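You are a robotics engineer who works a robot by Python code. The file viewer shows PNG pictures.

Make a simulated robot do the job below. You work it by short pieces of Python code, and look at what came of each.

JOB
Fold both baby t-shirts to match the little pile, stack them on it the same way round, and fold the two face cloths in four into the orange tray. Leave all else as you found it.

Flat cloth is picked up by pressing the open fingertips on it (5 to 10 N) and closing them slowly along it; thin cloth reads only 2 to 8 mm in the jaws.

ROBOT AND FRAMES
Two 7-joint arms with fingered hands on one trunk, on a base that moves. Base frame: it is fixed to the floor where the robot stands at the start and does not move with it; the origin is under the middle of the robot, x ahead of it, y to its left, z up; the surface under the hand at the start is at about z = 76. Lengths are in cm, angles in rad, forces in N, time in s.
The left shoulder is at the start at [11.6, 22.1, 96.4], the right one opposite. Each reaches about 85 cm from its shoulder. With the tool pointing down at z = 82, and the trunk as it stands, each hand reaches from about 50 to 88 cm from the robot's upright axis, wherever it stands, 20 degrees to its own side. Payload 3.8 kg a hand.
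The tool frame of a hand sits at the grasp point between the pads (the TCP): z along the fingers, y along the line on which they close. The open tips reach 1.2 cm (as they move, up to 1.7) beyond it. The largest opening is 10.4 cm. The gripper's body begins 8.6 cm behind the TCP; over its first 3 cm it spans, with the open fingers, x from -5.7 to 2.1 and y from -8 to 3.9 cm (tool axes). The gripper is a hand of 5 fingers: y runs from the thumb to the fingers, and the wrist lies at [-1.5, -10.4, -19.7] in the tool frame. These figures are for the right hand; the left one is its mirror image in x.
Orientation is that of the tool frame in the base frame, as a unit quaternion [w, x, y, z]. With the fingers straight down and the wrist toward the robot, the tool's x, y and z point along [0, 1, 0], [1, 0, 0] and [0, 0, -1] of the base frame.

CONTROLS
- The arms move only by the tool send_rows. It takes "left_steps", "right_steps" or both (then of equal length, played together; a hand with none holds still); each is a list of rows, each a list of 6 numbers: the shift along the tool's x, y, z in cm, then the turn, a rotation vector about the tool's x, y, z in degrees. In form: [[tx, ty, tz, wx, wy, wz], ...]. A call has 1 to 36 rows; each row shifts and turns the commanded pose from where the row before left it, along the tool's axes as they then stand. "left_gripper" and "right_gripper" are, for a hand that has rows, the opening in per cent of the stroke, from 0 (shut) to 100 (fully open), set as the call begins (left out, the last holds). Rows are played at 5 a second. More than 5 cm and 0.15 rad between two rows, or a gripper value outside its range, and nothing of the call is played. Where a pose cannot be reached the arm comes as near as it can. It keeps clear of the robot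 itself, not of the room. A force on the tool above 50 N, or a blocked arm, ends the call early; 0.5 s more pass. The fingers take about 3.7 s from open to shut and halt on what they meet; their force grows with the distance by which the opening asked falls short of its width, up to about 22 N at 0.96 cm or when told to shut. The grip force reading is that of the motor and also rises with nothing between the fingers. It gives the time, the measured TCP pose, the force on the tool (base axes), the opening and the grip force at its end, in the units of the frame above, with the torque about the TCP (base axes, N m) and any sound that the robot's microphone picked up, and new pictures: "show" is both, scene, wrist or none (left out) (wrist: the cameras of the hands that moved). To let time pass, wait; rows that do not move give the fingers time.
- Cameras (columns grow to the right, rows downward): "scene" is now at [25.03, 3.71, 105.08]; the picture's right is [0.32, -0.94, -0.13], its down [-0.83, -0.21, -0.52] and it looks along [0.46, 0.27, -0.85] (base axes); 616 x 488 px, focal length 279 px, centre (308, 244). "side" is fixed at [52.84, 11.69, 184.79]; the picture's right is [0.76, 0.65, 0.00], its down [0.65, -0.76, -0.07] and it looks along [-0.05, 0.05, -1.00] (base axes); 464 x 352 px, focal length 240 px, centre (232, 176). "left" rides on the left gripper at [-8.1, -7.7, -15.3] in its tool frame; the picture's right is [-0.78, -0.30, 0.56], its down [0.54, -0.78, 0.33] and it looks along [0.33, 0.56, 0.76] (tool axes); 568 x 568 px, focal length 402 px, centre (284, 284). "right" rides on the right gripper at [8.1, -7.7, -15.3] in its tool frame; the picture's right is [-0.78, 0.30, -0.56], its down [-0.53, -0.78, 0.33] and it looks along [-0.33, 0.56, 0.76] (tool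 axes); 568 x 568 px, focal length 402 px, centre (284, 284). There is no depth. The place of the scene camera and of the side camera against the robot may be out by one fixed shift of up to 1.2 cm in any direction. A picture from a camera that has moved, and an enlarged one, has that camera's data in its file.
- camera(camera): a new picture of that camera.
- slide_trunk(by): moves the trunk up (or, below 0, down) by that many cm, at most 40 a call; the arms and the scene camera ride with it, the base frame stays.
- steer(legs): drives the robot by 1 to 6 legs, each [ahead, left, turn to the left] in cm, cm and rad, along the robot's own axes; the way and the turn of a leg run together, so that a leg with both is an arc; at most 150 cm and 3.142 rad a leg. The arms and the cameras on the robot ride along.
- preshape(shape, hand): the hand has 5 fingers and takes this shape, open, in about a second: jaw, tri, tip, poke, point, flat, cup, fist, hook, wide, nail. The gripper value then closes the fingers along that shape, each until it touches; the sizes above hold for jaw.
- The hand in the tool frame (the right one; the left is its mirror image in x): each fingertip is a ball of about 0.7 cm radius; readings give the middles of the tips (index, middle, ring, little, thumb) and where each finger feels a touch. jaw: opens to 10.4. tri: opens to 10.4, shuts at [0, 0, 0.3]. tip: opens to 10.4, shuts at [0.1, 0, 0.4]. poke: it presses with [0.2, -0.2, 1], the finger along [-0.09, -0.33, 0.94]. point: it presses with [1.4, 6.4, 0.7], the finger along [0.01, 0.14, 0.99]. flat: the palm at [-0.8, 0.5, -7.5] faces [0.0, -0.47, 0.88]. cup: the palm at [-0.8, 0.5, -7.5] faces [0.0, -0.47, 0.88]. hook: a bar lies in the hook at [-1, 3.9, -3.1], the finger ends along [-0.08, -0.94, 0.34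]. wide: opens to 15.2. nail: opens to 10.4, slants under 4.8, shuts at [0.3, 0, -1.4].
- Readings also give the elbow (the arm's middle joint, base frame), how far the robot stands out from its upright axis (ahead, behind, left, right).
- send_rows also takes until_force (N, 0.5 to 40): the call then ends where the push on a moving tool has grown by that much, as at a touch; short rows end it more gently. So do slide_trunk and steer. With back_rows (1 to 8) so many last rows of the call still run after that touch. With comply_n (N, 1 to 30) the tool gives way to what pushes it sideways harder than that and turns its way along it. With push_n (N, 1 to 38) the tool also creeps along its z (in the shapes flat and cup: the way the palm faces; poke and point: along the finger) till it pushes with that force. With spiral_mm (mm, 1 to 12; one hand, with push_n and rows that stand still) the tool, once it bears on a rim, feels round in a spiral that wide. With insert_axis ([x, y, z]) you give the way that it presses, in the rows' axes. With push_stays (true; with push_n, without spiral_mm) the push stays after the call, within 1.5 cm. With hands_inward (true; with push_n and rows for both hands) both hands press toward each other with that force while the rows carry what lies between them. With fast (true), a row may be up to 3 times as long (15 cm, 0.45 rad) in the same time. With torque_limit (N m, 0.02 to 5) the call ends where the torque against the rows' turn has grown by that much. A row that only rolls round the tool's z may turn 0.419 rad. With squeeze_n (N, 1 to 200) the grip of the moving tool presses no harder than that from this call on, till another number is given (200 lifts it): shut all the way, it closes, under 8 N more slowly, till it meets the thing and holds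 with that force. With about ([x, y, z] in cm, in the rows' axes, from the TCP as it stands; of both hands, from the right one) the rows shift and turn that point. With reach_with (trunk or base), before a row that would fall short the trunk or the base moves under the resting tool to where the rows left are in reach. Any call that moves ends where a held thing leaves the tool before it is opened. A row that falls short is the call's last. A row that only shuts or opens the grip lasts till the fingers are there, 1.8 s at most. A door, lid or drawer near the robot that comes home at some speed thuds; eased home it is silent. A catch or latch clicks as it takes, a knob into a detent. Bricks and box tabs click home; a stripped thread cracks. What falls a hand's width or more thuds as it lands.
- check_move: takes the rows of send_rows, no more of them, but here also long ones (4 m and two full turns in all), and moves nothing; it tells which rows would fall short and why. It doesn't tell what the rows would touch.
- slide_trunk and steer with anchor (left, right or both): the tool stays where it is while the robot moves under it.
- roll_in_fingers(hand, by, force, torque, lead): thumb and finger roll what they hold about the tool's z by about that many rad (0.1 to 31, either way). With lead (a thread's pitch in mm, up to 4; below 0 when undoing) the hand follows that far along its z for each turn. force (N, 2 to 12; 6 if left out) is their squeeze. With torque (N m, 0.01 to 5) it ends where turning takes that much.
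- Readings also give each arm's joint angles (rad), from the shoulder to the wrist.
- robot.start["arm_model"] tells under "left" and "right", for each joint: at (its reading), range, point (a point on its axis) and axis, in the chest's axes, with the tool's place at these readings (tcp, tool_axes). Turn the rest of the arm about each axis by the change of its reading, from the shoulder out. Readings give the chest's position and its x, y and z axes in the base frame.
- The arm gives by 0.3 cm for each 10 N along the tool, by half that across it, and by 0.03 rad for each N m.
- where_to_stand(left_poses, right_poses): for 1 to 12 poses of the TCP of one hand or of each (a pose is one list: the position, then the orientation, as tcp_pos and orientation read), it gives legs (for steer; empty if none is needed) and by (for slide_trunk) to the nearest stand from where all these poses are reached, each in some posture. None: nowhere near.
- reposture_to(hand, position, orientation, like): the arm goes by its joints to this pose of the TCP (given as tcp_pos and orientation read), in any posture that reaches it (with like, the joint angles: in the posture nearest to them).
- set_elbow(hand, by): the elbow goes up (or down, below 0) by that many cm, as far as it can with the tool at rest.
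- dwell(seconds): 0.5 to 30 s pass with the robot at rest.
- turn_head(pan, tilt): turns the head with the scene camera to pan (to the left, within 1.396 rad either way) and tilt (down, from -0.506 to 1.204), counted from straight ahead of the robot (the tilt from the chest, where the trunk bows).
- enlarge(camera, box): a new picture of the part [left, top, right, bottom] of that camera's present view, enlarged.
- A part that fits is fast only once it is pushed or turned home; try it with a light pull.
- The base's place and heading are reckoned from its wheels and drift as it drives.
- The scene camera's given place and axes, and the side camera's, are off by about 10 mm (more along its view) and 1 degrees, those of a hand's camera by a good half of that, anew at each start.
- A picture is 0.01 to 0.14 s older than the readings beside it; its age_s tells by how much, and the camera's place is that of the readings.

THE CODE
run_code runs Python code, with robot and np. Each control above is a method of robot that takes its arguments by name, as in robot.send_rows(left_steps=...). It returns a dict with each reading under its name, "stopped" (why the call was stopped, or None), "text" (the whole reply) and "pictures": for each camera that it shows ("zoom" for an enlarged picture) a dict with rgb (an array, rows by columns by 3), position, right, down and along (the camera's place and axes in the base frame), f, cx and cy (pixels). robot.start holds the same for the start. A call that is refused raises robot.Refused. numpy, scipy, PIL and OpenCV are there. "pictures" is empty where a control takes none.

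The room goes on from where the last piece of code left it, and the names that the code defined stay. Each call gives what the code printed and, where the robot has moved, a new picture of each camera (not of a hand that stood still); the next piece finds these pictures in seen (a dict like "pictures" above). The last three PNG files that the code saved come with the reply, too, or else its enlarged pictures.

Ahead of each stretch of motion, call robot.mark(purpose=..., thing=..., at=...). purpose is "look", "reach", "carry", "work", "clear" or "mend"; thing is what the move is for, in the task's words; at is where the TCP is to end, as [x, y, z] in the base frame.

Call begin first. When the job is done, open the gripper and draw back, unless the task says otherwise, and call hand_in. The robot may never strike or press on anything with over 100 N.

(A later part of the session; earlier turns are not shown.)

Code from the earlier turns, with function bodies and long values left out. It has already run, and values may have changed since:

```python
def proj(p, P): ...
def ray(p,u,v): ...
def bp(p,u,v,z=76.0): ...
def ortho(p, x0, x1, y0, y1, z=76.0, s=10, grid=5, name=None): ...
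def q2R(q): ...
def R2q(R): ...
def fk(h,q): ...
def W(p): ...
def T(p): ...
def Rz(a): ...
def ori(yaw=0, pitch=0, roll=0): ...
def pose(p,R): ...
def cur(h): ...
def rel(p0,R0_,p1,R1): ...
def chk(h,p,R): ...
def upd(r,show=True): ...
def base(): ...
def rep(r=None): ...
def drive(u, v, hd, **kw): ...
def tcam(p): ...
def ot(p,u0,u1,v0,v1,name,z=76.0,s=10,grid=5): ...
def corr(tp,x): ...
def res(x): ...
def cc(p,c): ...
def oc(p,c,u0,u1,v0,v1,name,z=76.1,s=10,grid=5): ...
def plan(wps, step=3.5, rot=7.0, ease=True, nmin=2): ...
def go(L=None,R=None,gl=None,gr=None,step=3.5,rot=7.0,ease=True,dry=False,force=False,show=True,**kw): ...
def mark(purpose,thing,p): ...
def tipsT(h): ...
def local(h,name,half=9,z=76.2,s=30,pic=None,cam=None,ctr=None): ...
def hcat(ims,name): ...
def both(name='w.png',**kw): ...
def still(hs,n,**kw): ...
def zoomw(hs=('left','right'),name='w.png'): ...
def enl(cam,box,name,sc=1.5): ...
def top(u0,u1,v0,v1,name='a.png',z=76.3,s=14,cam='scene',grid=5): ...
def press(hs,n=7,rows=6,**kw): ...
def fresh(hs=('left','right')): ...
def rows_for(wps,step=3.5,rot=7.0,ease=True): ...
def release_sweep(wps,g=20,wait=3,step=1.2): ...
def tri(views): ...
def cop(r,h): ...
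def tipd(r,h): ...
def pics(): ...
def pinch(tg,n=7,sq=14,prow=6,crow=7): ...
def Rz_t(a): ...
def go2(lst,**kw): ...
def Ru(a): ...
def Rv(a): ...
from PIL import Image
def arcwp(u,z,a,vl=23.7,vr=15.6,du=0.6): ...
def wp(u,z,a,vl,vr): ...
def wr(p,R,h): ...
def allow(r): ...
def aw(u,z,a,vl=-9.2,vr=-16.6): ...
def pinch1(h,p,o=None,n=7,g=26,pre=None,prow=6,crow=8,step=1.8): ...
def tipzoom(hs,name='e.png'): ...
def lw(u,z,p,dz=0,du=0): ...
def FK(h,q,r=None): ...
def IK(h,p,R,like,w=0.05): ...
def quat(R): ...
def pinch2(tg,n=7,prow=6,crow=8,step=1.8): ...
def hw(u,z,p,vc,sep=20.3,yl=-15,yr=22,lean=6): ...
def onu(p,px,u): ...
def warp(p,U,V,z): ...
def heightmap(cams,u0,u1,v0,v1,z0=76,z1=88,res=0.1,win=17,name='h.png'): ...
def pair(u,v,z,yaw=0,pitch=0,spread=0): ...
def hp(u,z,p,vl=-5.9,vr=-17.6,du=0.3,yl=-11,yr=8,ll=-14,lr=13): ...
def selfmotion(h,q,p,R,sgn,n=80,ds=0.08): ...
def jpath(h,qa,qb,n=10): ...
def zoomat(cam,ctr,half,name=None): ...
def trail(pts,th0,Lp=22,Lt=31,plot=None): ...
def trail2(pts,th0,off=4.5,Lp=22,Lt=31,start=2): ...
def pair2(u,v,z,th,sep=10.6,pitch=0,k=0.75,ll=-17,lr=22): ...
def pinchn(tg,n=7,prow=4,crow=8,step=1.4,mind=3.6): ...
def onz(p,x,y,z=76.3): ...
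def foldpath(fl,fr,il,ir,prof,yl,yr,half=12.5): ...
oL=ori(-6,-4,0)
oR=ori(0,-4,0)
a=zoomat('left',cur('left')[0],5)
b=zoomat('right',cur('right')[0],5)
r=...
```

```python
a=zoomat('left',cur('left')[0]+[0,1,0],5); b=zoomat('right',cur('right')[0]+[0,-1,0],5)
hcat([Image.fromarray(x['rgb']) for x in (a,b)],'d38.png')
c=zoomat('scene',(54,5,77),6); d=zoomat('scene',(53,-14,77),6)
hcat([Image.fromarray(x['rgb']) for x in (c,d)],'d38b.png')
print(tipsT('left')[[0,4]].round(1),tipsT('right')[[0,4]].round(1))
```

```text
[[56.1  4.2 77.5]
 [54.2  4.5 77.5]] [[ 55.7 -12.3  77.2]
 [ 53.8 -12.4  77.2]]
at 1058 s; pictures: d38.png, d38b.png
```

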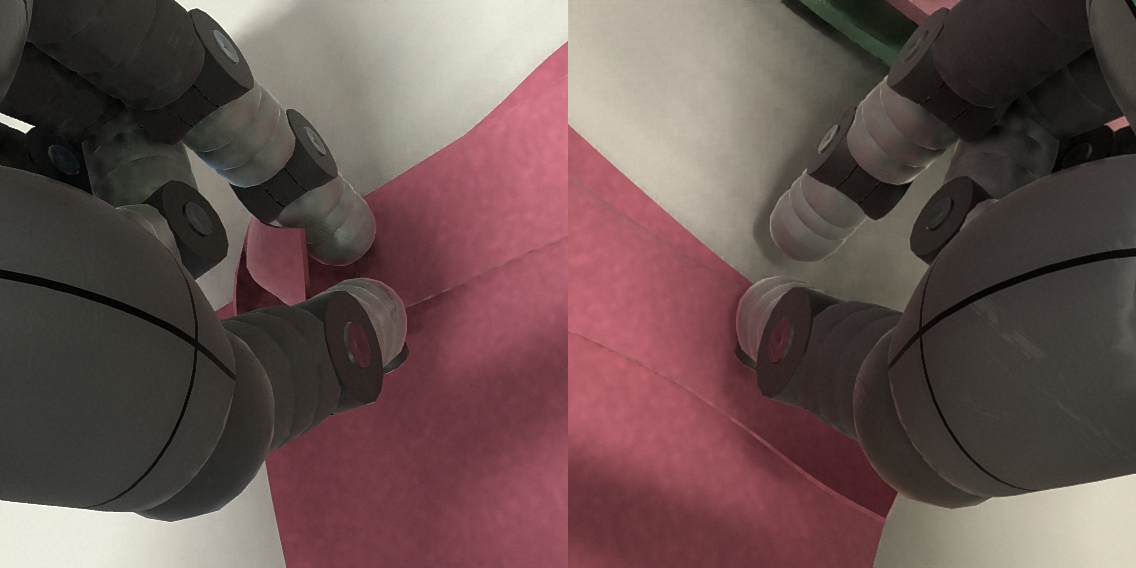

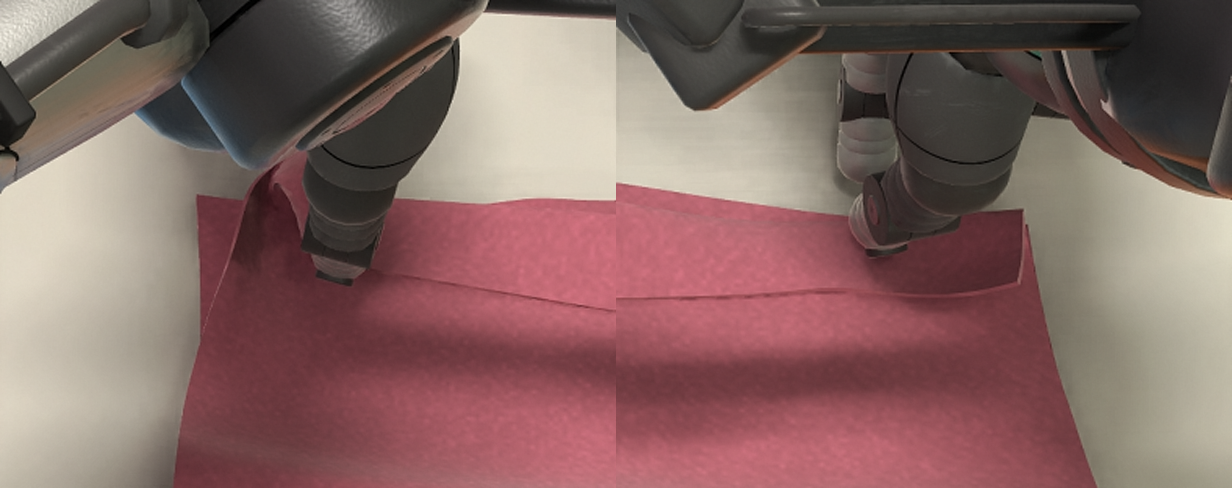

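```python
mark('clear','pink face cloth',(52,-13.5,83))
r=go(L=[([55.4,4.3,80.0],ori(-6,0,0)),([52.5,6,83],ori(-6,0,0))],R=[([54.7,-12.4,79.8],ori(0,5,0)),([51.5,-14,83],ori(0,1,0))],step=1.4)
top(34,62,-24,16,'d39a.png',z=76.5,s=18,cam='side')
top(34,62,-24,16,'d39b.png',z=76.5,s=18,cam='scene')
```

```text
left tcp [52.4  6.  83. ] F [0.  0.1 0.5] gap 0.49 gf 0.1 elb [22. 34. 99.] q [ 0.81  0.28 -1.01  1.57  0.25 -1.33  0.89]
right tcp [ 51.5 -14.   83. ] F [-0.4  0.1 -0.8] gap 0.49 gf 0.0 elb [ 20. -38. 115.] q [ 1.42  0.98 -1.78  1.84  0.63 -0.9   1.27]
t 1059.9 base [-1.7  6.9 -0.2] chest [ -2.    6.8 120. ]
at 1060 s; pictures: scene, right, left, side, d39a.png, d39b.png
```

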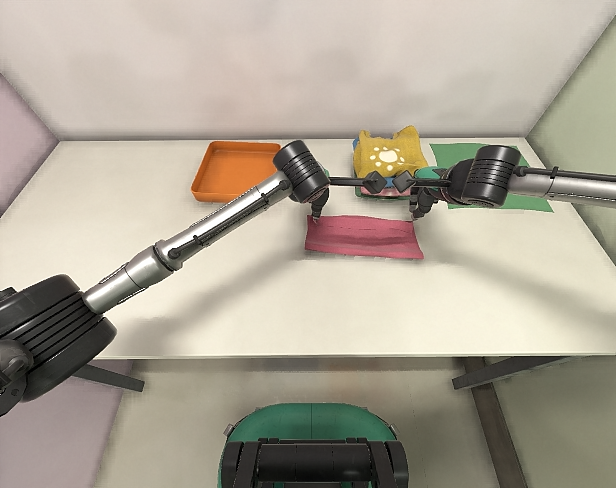

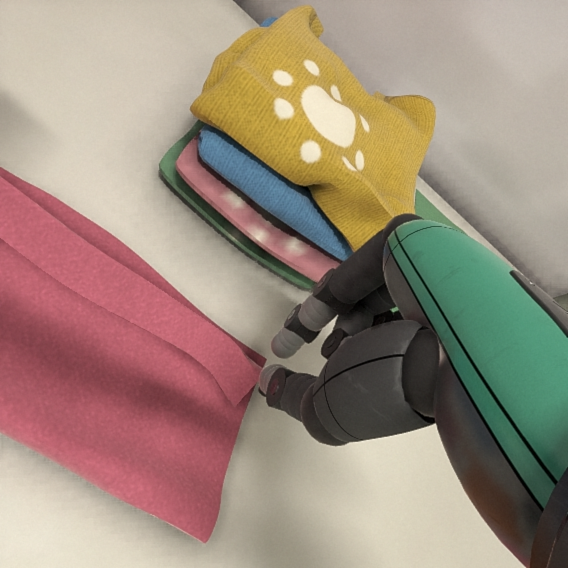

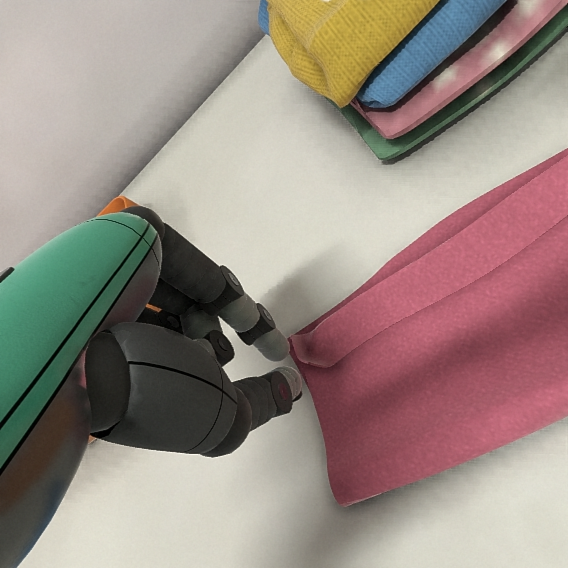

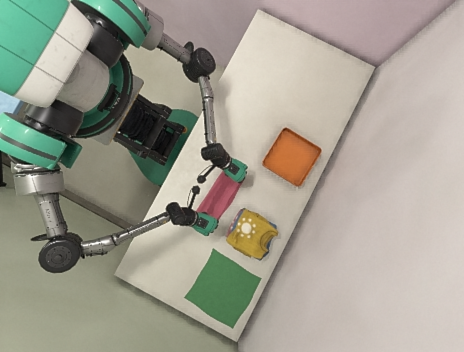

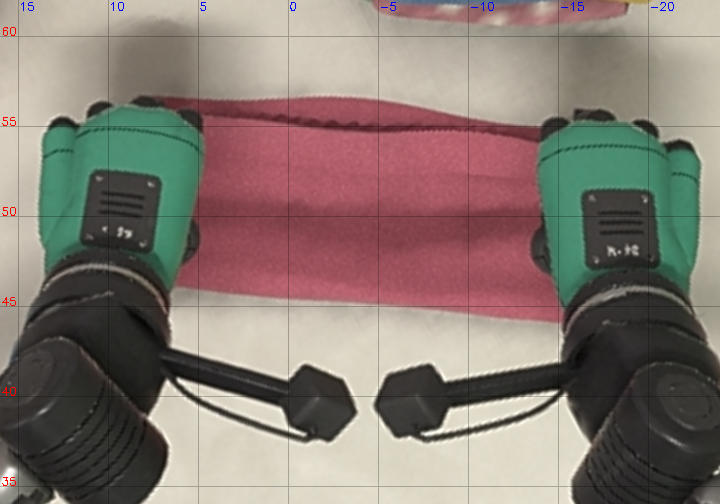

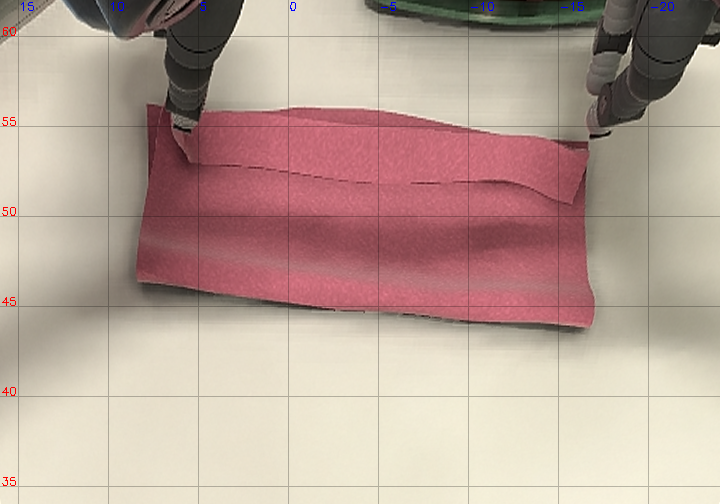

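```python
mark('mend','pink face cloth',(48.0,-14,77.6))
oL=ori(-6,-1.5,0); oR=ori(-4,-0.5,0)
r=go(L=[([50.3,5.7,80.5],oL)],R=[([48.4,-14,80.5],oR)],gl=24,gr=24,step=0.7,show=False)
print(tipd(r,'left'),tipd(r,'right'))
r=pinchn({'left':[([50.1,5.7,77.8],oL)],'right':[([48.1,-14,77.7],oR)]},n=5,mind=3.2)
a=zoomat('left',cur('left')[0],6); b=zoomat('right',cur('right')[0],6)
hcat([Image.fromarray(x['rgb']) for x in (a,b)],'d40.png')
```

```text
[3.78 5.38] [4.02 5.43]
left pressed [50.1  5.6 77.5] [0.1, 0.0, 4.7] [3.78 5.38]
right pressed [ 48.1 -13.9  77.2] [-0.1, 0.5, 8.0] [4.02 5.43]
left shut d [1.41 6.21] gap 0.0 gf 21.9 [50.   5.6 77.5] 1067.3 None
right shut d [1.34 6.34] gap 0.0 gf 21.9 [ 48.  -13.8  77.3] 1067.3 None
at 1067 s; pictures: scene, right, left, side, d40.png
```

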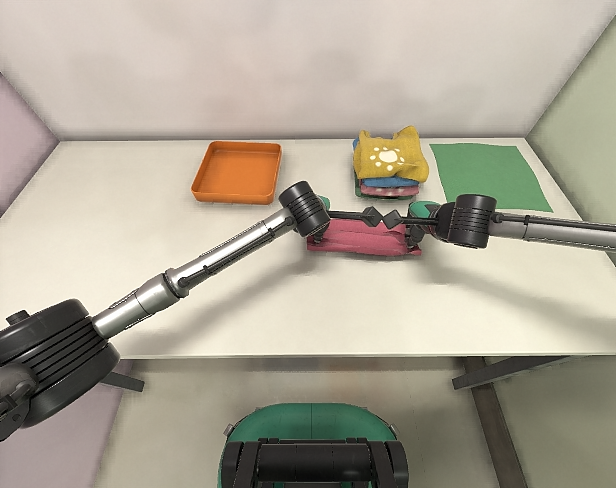

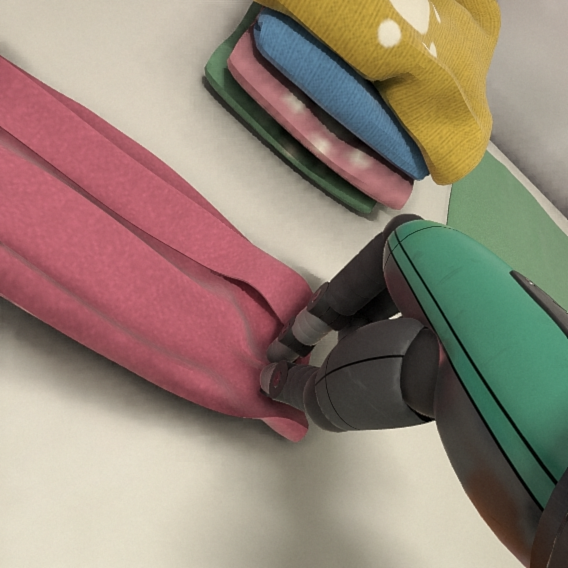

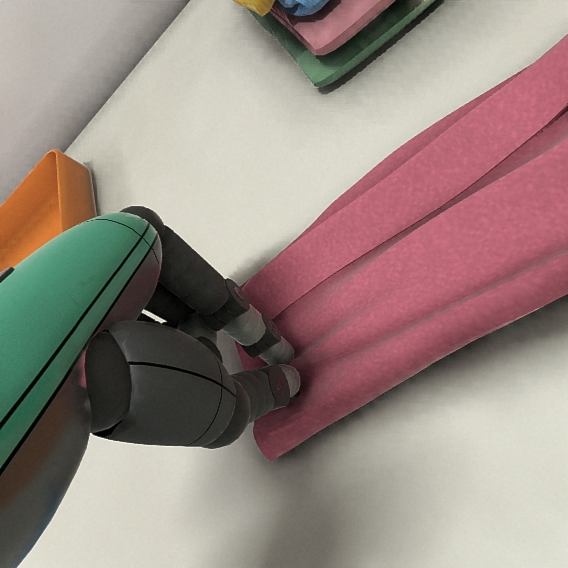

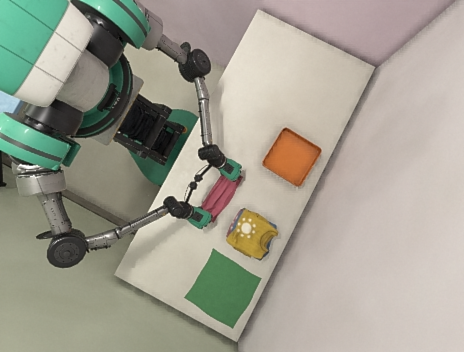

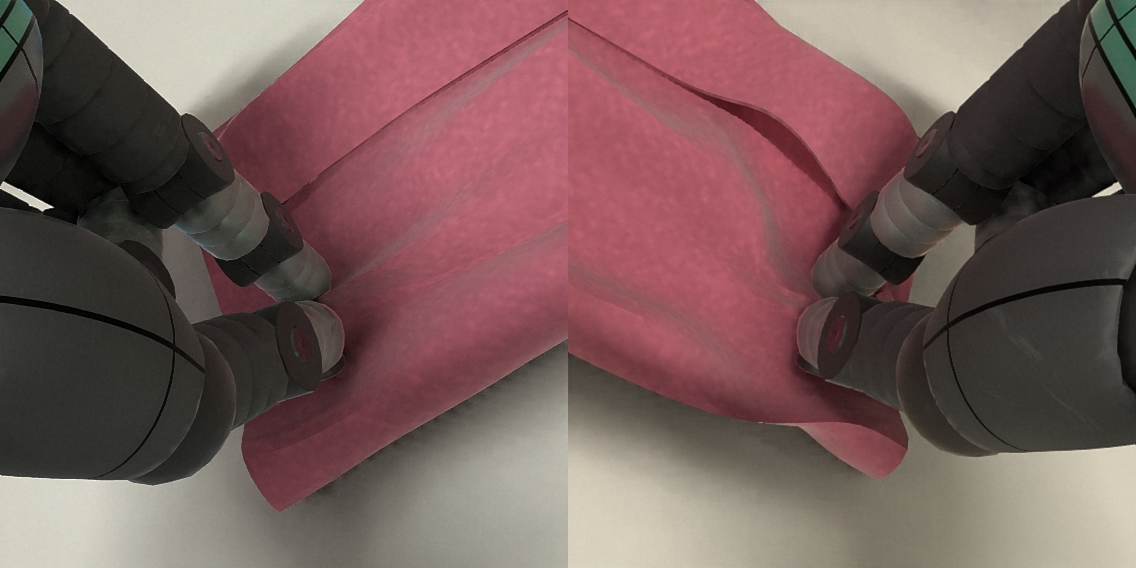

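```python
mark('mend','pink face cloth',(51.5,-14,86.5))
r=go(L=[([50.6,5.7,81.5],oL),([53.3,5.6,86.5],ori(-6,3,0))],R=[([48.6,-13.9,81.5],oR),([51.3,-14.1,86.5],ori(-4,3,0))],step=1.2)
print(tipd(r,'left'),tipd(r,'right'))
top(36,64,-24,16,'d41a.png',z=76.5,s=18,cam='side')
zoomat('scene',(52,-4,80),16,'d41b.png');
```

```text
left tcp [53.4  5.6 86.2] F [ 0.1 -2.1  0.2] gap 0.0 gf 22.2 elb [ 23.  34. 100.] q [ 0.83  0.26 -0.98  1.61  0.23 -1.36  0.87]
right tcp [ 51.3 -14.1  86.2] F [-0.2  2.1 -0.7] gap 0.0 gf 22.3 elb [ 19. -39. 115.] q [ 1.42  1.01 -1.71  1.92  0.63 -1.01  1.32]
t 1069.8 base [-1.7  6.9 -0.2] chest [ -2.    6.9 120.1]
[1.38 6.17] [1.34 6.34]
at 1070 s; pictures: scene, right, left, side, d41a.png, d41b.png
```

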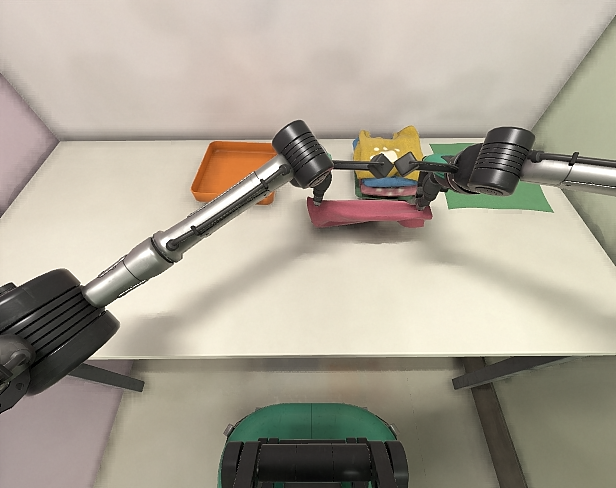

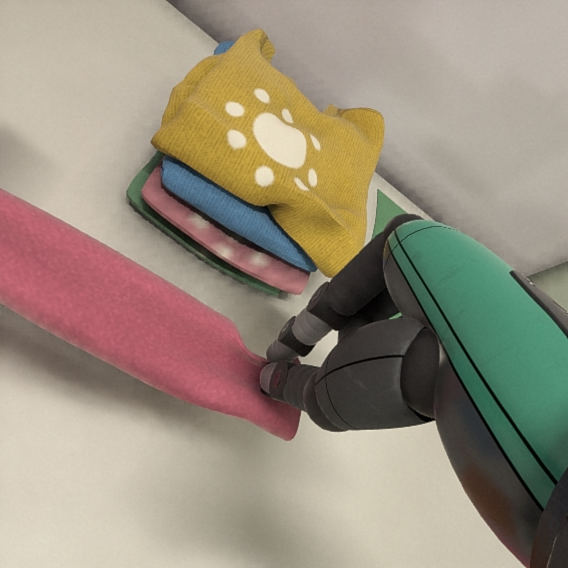

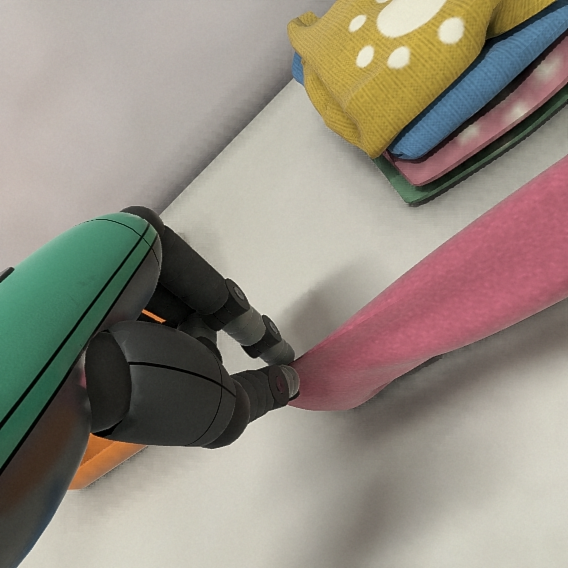

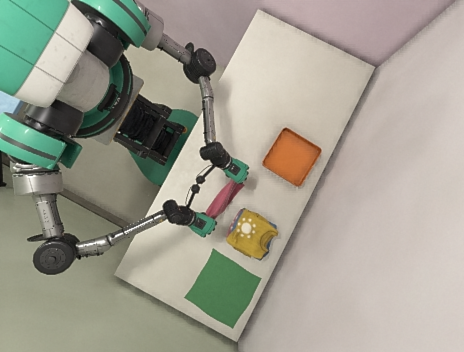

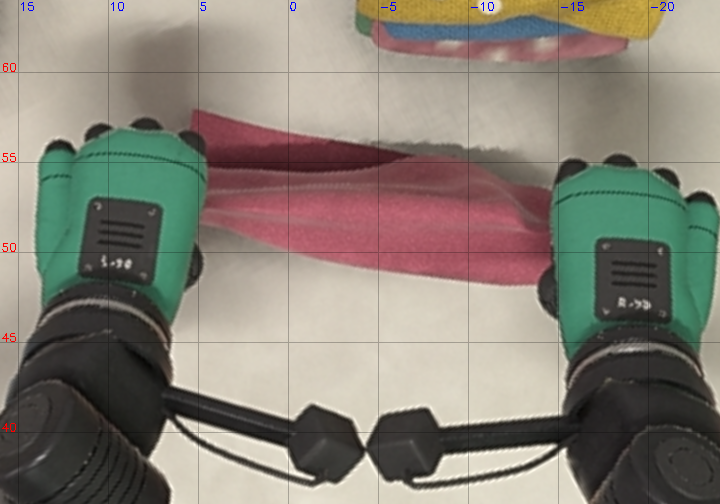

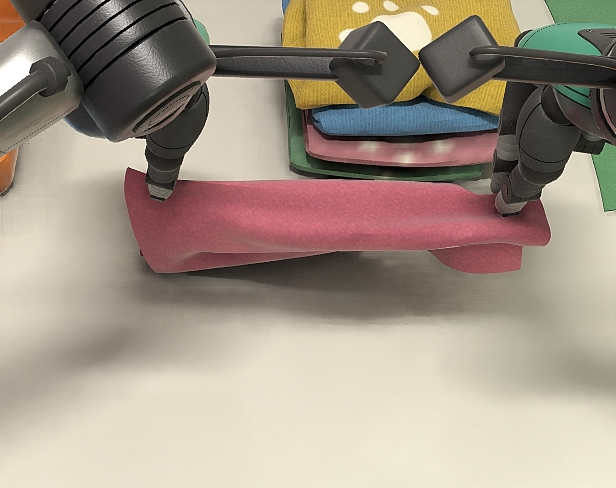

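```python
zs=zoomat('scene',(53,-4,81),16)
def atu(p,x,y,u):
    d=ray(p,x,y); return (p['position']+d*(u-p['position'][0])/d[0]).round(1)
zs=zoomat('scene',(52,-4,80),16)
for u in (52,53.5,55): print(u,atu(zs,521,270,u),atu(zs,440,262,u),atu(zs,158,272,u),atu(zs,141,253,u))
a=zoomat('scene',(54,4,80),7); b=zoomat('scene',(52,-13,80),7)
hcat([Image.fromarray(x['rgb']) for x in (a,b)],'d42.png')
a=zoomat('side',(54,-4,80),15,'d42b.png')
```

```text
52 [ 52.  -18.6  77.2] [ 52.  -12.9  78.1] [52.   5.7 77.2] [52.   6.8 79.3]
53.5 [ 53.5 -19.6  75.2] [ 53.5 -13.7  76.2] [53.5  5.6 75.3] [53.5  6.8 77.4]
55 [ 55.  -20.6  73.2] [ 55.  -14.5  74.2] [55.   5.5 73.3] [55.   6.8 75.5]
at 1071 s; pictures: d42.png, d42b.png
```

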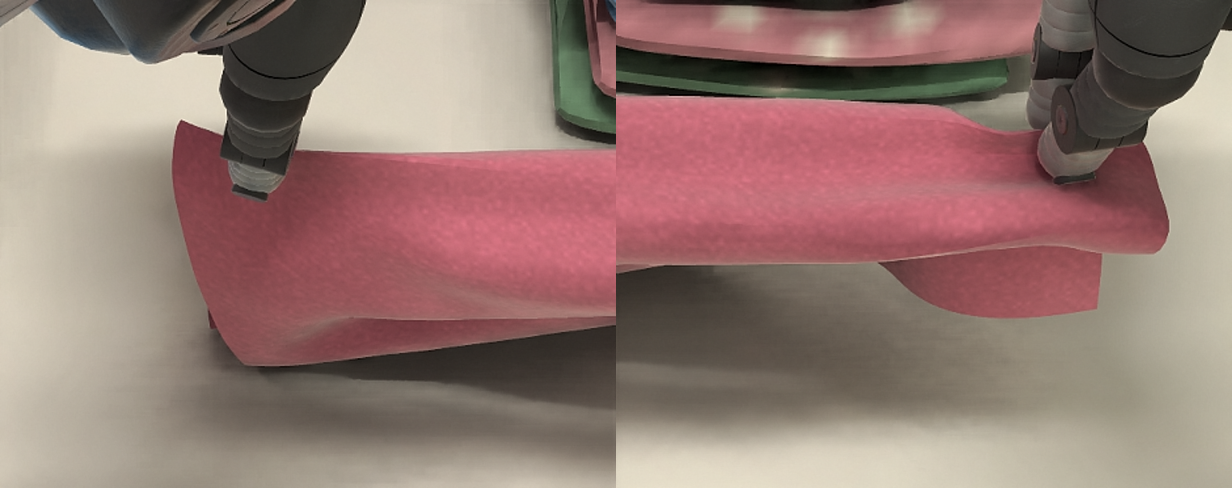

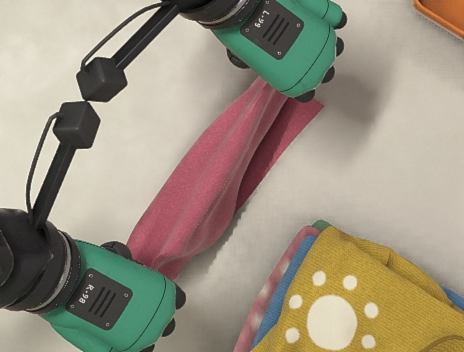

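```python
oL=ori(-10,10,0); oR=ori(0,10,0)
mark('mend','pink face cloth',(49,-13.8,83))
r=go(L=[([56.0,5.3,85.6],oL),([54.5,5.4,84.6],oL),([51.6,5.6,83.0],oL)],R=[([54.0,-14.2,85.6],oR),([52.5,-14.1,84.6],oR),([49.3,-13.8,83.0],oR)],step=1.0)
print(tipd(r,'left'),tipd(r,'right'))
top(36,64,-24,16,'d43a.png',z=76.5,s=18,cam='side')
zoomat('scene',(52,-4,80),16,'d43b.png');
```

```text
left tcp [51.6  5.6 83. ] F [ 0.1 -3.7  0.2] gap 0.0 gf 21.9 elb [20. 37. 98.] q [ 0.72  0.35 -1.04  1.7   0.08 -1.18  0.94]
right tcp [ 49.3 -13.8  83. ] F [-0.5  3.4 -0.7] gap 0.0 gf 22.0 elb [ 17. -39. 113.] q [ 1.27  1.07 -1.72  1.99  0.28 -0.92  1.47]
t 1073.5 base [-1.7  6.9 -0.2] chest [ -2.1   6.8 120.1]
[1.1  6.02] [1.34 6.34]
at 1073 s; pictures: scene, right, left, side, d43a.png, d43b.png
```

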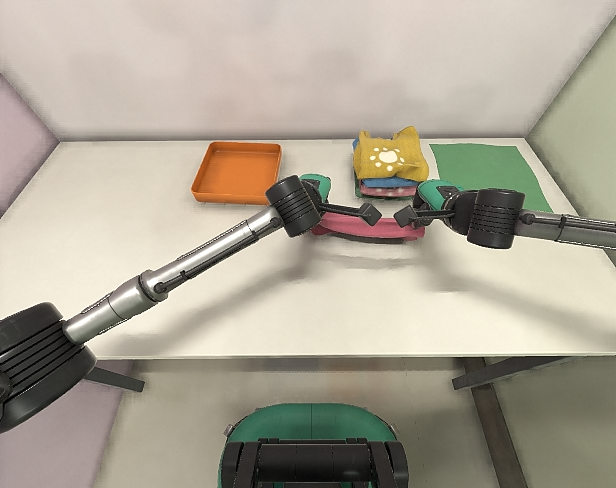

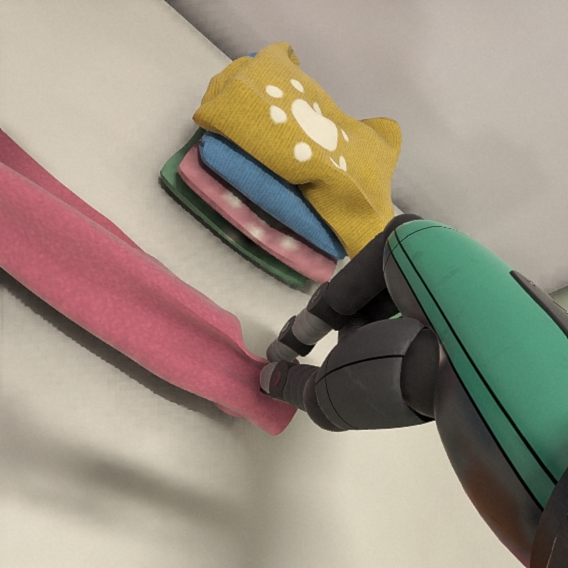

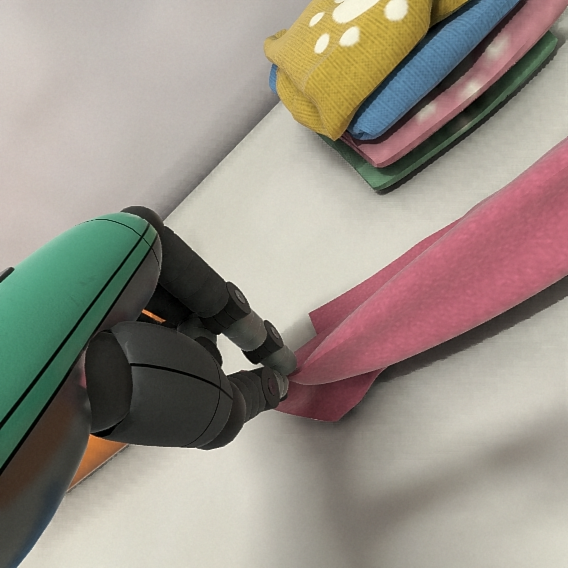

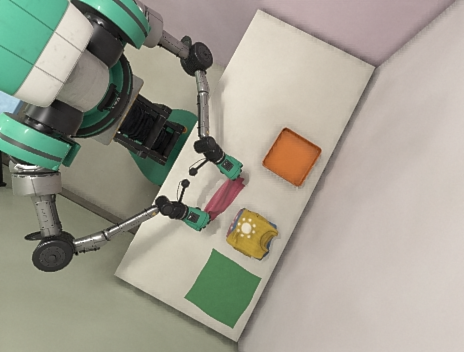

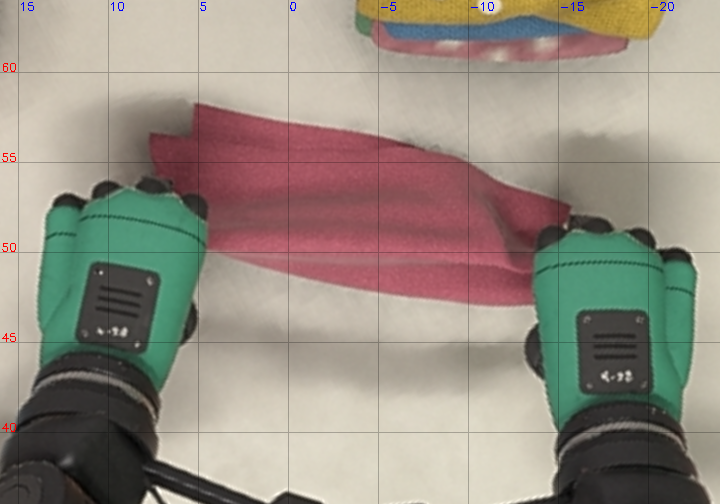

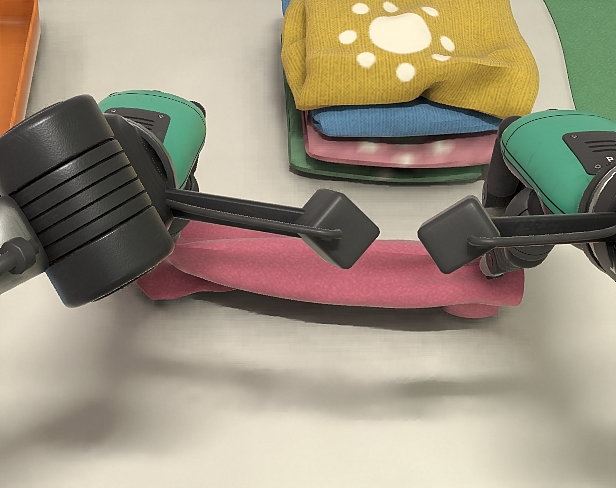

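```python
oL=ori(-18,8,0); oR=ori(-9,8,0)
mark('mend','pink face cloth',(44.3,-12.4,81.5))
r=go(L=[([51.3,5.2,82.8],ori(-12,10,0)),([50.2,5.3,81.6],oL)],R=[([47.8,-13.2,83.0],ori(-3,10,0)),([44.2,-12.3,81.8],oR)],step=0.9)
print(tipd(r,'left'),tipd(r,'right'))
top(36,64,-24,16,'d44a.png',z=76.5,s=18,cam='side')
zoomat('scene',(50,-4,80),16,'d44b.png');
```

```text
left tcp [50.2  5.4 81.6] F [ 0.2 -0.   0.6] gap 0.0 gf 3.0 elb [20. 38. 98.] q [ 0.72  0.4  -1.06  1.71  0.19 -1.12  0.81]
right tcp [ 44.1 -12.4  81.8] F [-0.5  0.  -0.8] gap 0.0 gf 22.0 elb [ 17. -39. 112.] q [ 1.22  1.04 -1.74  2.13  0.23 -1.18  1.66]
t 1075.5 base [-1.7  6.9 -0.2] chest [ -2.1   6.8 120.1]
[1.35 5.92] [1.34 6.34]
at 1076 s; pictures: scene, right, left, side, d44a.png, d44b.png
```

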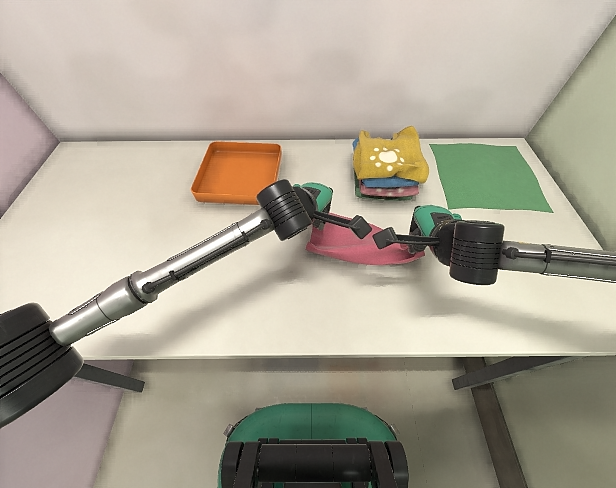

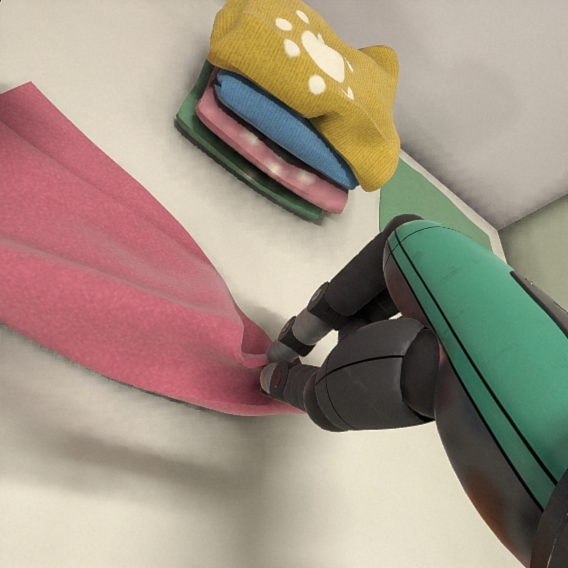

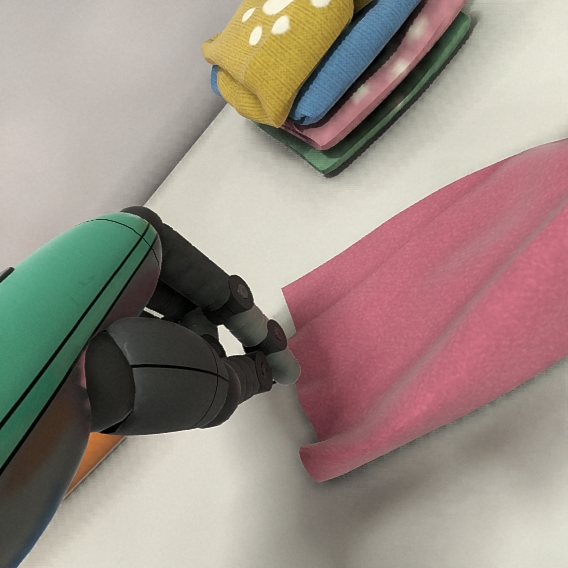

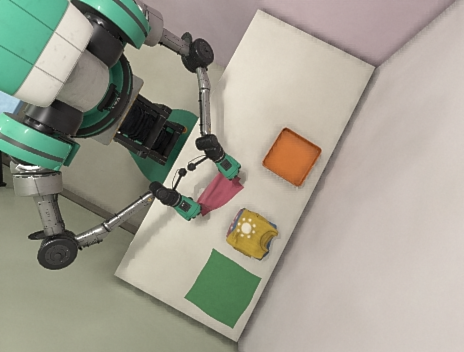

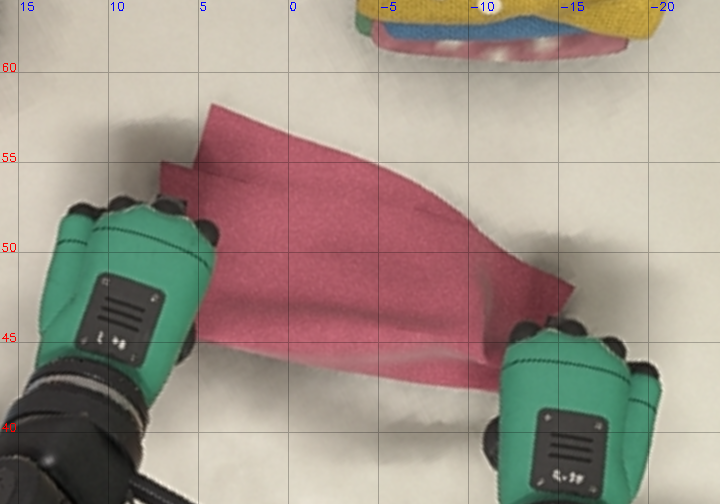

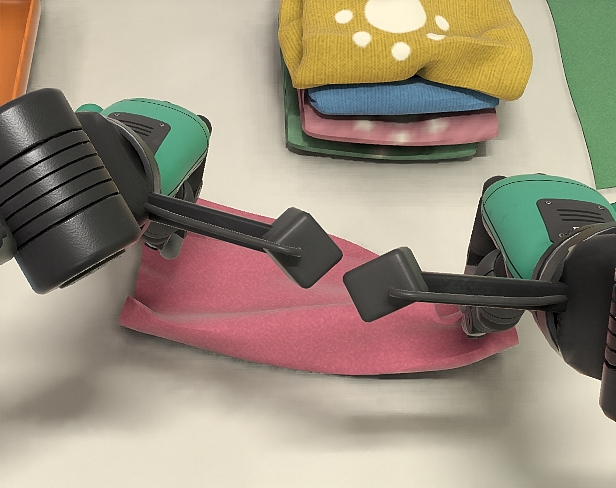

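```python
mark('mend','pink face cloth',(39.3,-11.3,78.3))
r=go(R=[([41.3,-11.8,80.6],ori(-13,4,0)),([39.3,-11.3,78.3],ori(-16,0,0))],L=[([50,9,83.5],ori(-16,4,0)),([49,13,85],ori(-14,0,0))],gl=26,step=1.0,show=False)
r=release_sweep({'right':[([39.2,-11.5,80.5],ori(-16,0,0)),([39,-17,85],ori(-8,0,0))]},g=24,wait=4,step=1.6)
top(30,64,-24,16,'d45a.png',z=76.5,s=18,cam='side')
top(30,64,-24,16,'d45b.png',z=76.5,s=18,cam='scene');
```

```text
left tcp [49.  12.9 85. ] F [ 0.5 -0.2  0.6] gap 2.75 gf 0.1 elb [ 19.  43. 100.] q [ 0.75  0.57 -0.96  1.86  0.43 -1.28  0.75]
right tcp [ 39.1 -17.   85. ] F [-0.3  0.2 -0.8] gap 2.75 gf 0.0 elb [ 11. -43. 115.] q [ 1.25  1.32 -1.69  2.31  0.46 -1.11  1.46]
t 1082.5 base [-1.7  6.9 -0.2] chest [ -2.    6.8 120.2]
at 1082 s; pictures: scene, right, left, side, d45a.png, d45b.png
```

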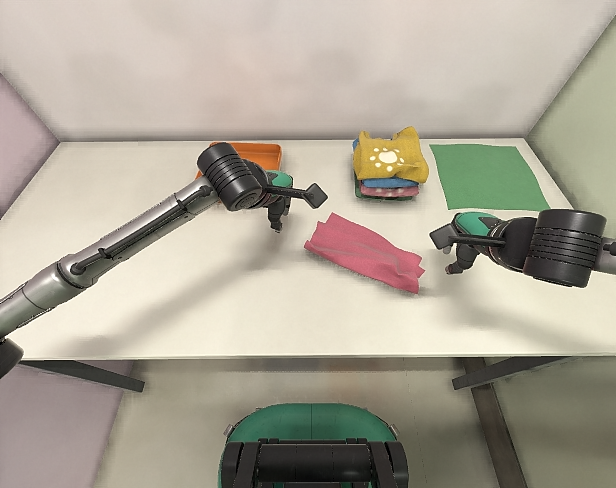

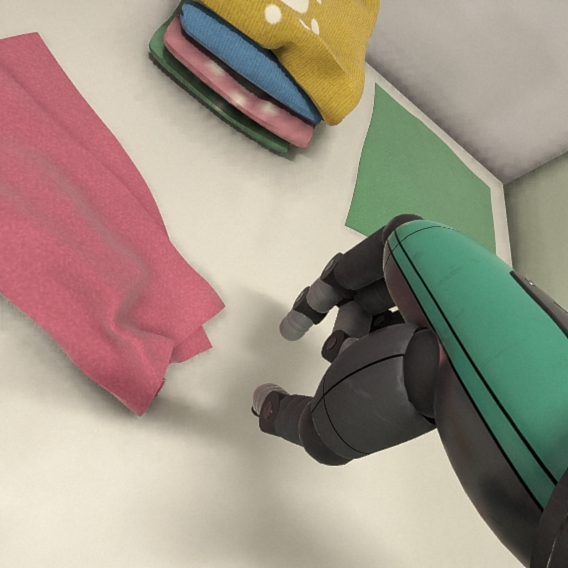

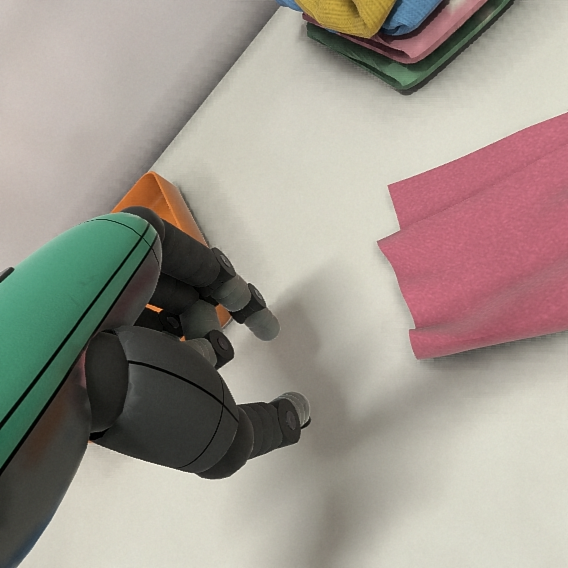

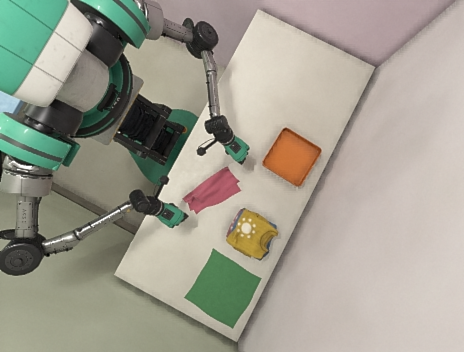

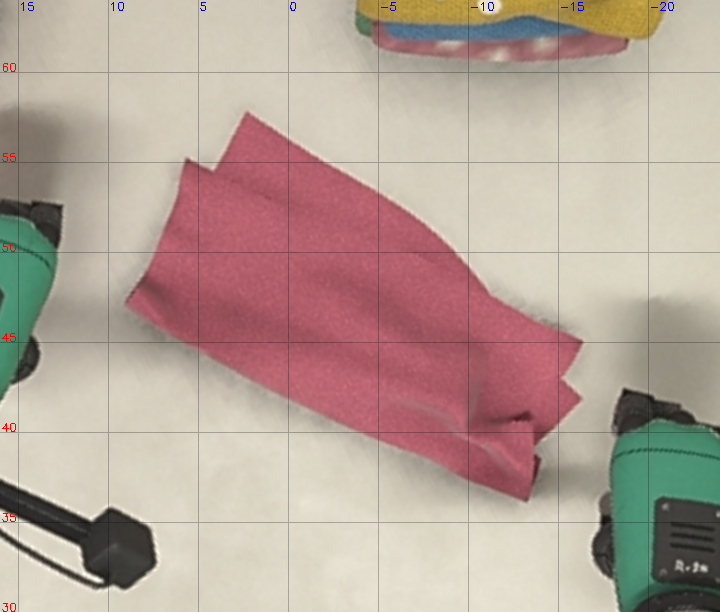

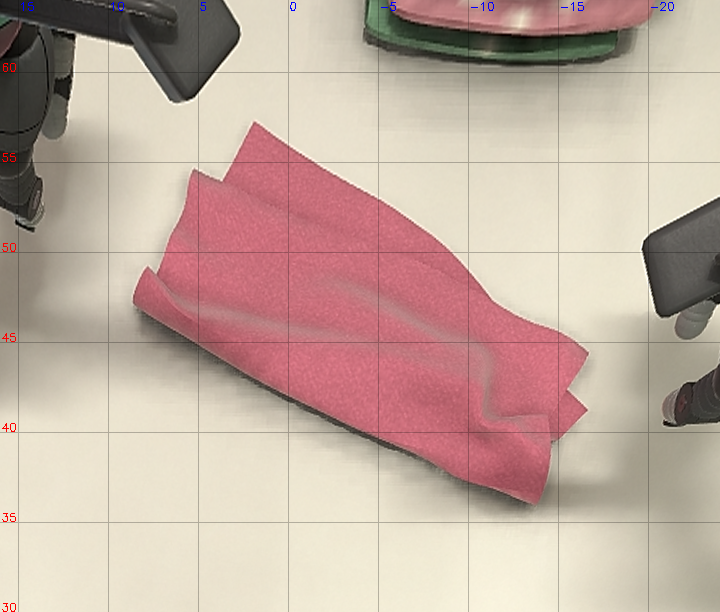

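```python
fresh()
pl=cc(seen['left'],'left'); pr=cc(seen['right'],'right')
print('T1',onz(pl,378,242,76.4),'L1',onz(pl,388,185,76.1),onz(pr,38,33,76.1),'cross',onz(pl,400,230,76.2),'side',onz(pl,396,272,76.4),onz(pl,415,325,76.5),'fold',onz(pl,417,357,76.8))
print('T2',onz(pr,226,306,76.2),'L2',onz(pr,212,348,76.1),'cross',onz(pr,203,325,76.2),'edge',onz(pr,172,245,76.3),'side',onz(pr,178,343,76.5),'fold',onz(pr,143,414,76.8))
a=local('left','d46l.png',half=8,z=76.3,ctr=(52,3,77)); b=local('right','d46r.png',half=8,z=76.3,ctr=(43,-11,77)); hcat([a,b],'d46.png')
```

```text
T1 [54.9  5.5 76.4] L1 [57.9  2.1 76.1] [57.5  2.1 76.1] cross [54.5  4.  76.2] side [52.4  6.2 76.4] [48.9  7.7 76.5] fold [47.4  8.9 76.8]
T2 [ 44.7 -16.6  76.2] L2 [ 41.4 -16.6  76.1] cross [ 42.6 -15.5  76.2] edge [ 47.1 -11.6  76.3] side [ 40.7 -14.2  76.5] fold [ 36.1 -13.6  76.8]
at 1082 s; pictures: d46l.png, d46r.png, d46.png
```

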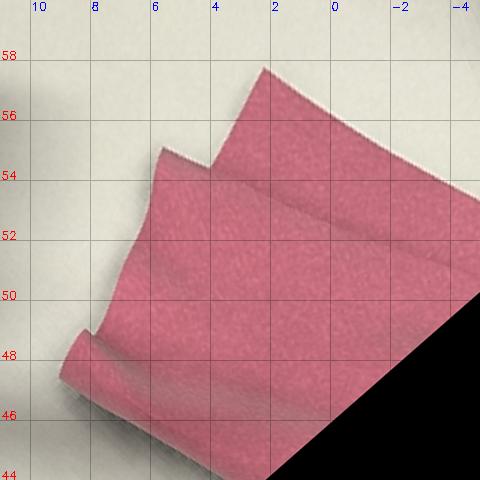

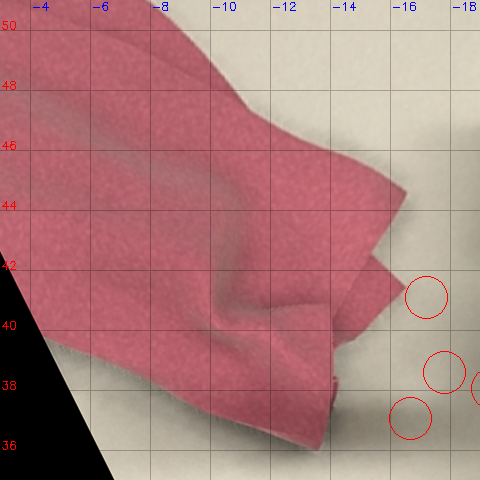

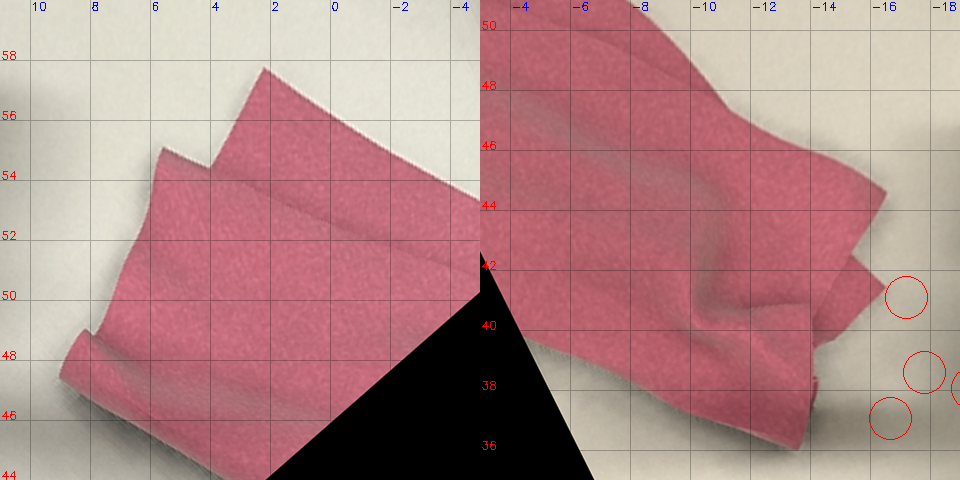

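```python
oR=ori(63,-0.5,0); oL=ori(-21,-1.5,0)
mark('mend','pink face cloth',(44.9,-13.5,77.4))
r=go(R=[([42.5,-15.5,83.5],ori(35,0,0)),([44.9,-13.5,79.3],oR)],L=[([50.5,9,83],ori(-18,-1,0)),([51.5,6,81],oL)],gr=27,gl=24,step=2.0,rot=8)
if r:
    print(allow(r),tipd(r,'right'),tipd(r,'left'))
    fresh(); b=local('right','d47r.png',half=7,z=76.3)
```

```text
left tcp [51.5  6.1 81. ] F [0.  0.1 0.6] gap 2.68 gf 0.0 elb [ 22.  36. 100.] q [ 0.82  0.34 -1.04  1.55  0.42 -1.17  0.64]
right tcp [ 44.9 -13.5  79.3] F [-0.4 -0.  -0.7] gap 2.99 gf 0.1 elb [ 17. -40. 114.] q [ 1.35  1.08 -1.78  1.7   1.79 -0.57 -0.72]
t 1085.1 base [-1.7  6.9 -0.2] chest [ -2.    6.8 120.1]
['left : [1.745, -1.745]', 'right : [0.175, -2.618]'] [4.36 5.45] [4.02 5.33]
at 1085 s; pictures: scene, right, left, side, d47r.png
```

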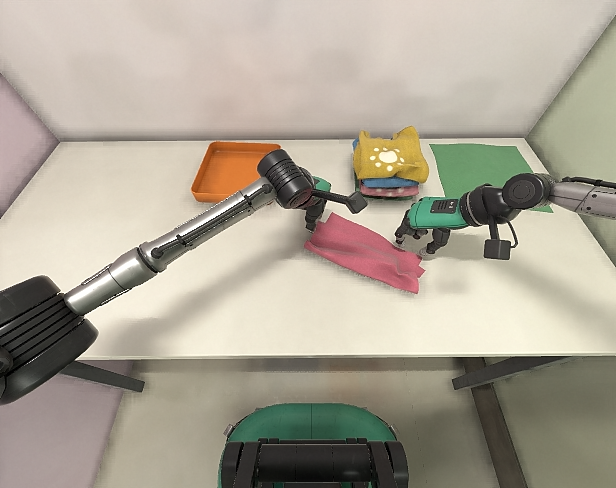

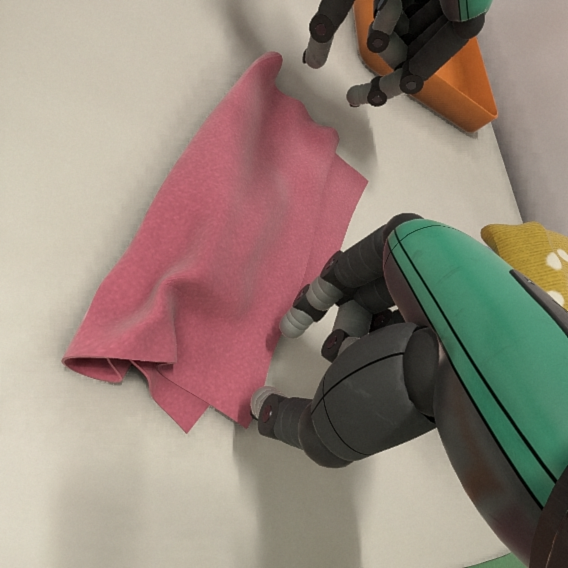

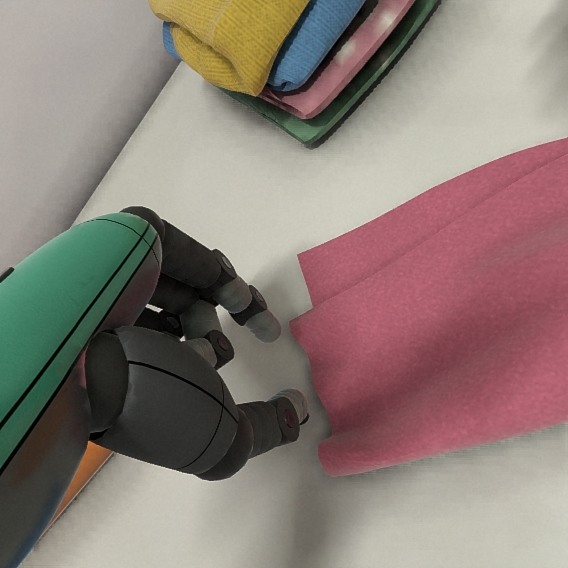

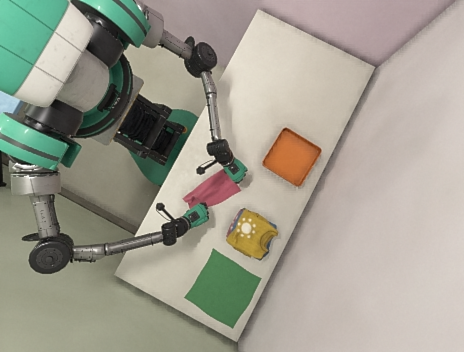

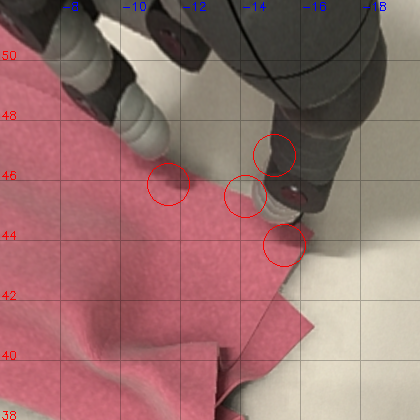

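```python
r=pinchn({'right':[([44.25,-12.85,77.4],oR)]},n=6,mind=3.5)
fresh()
a=local('left','d48l.png',half=7,z=76.3,ctr=(52,3,77)); b=zoomat('right',cur('right')[0],6); hcat([a,Image.fromarray(b['rgb'])],'d48.png')
```

```text
right pressed [ 44.3 -12.9  77. ] [-1.8, 1.0, 4.1] [2.93 5.69]
fingers crept
at 1088 s; pictures: scene, right, side, d48l.png, d48.png
```

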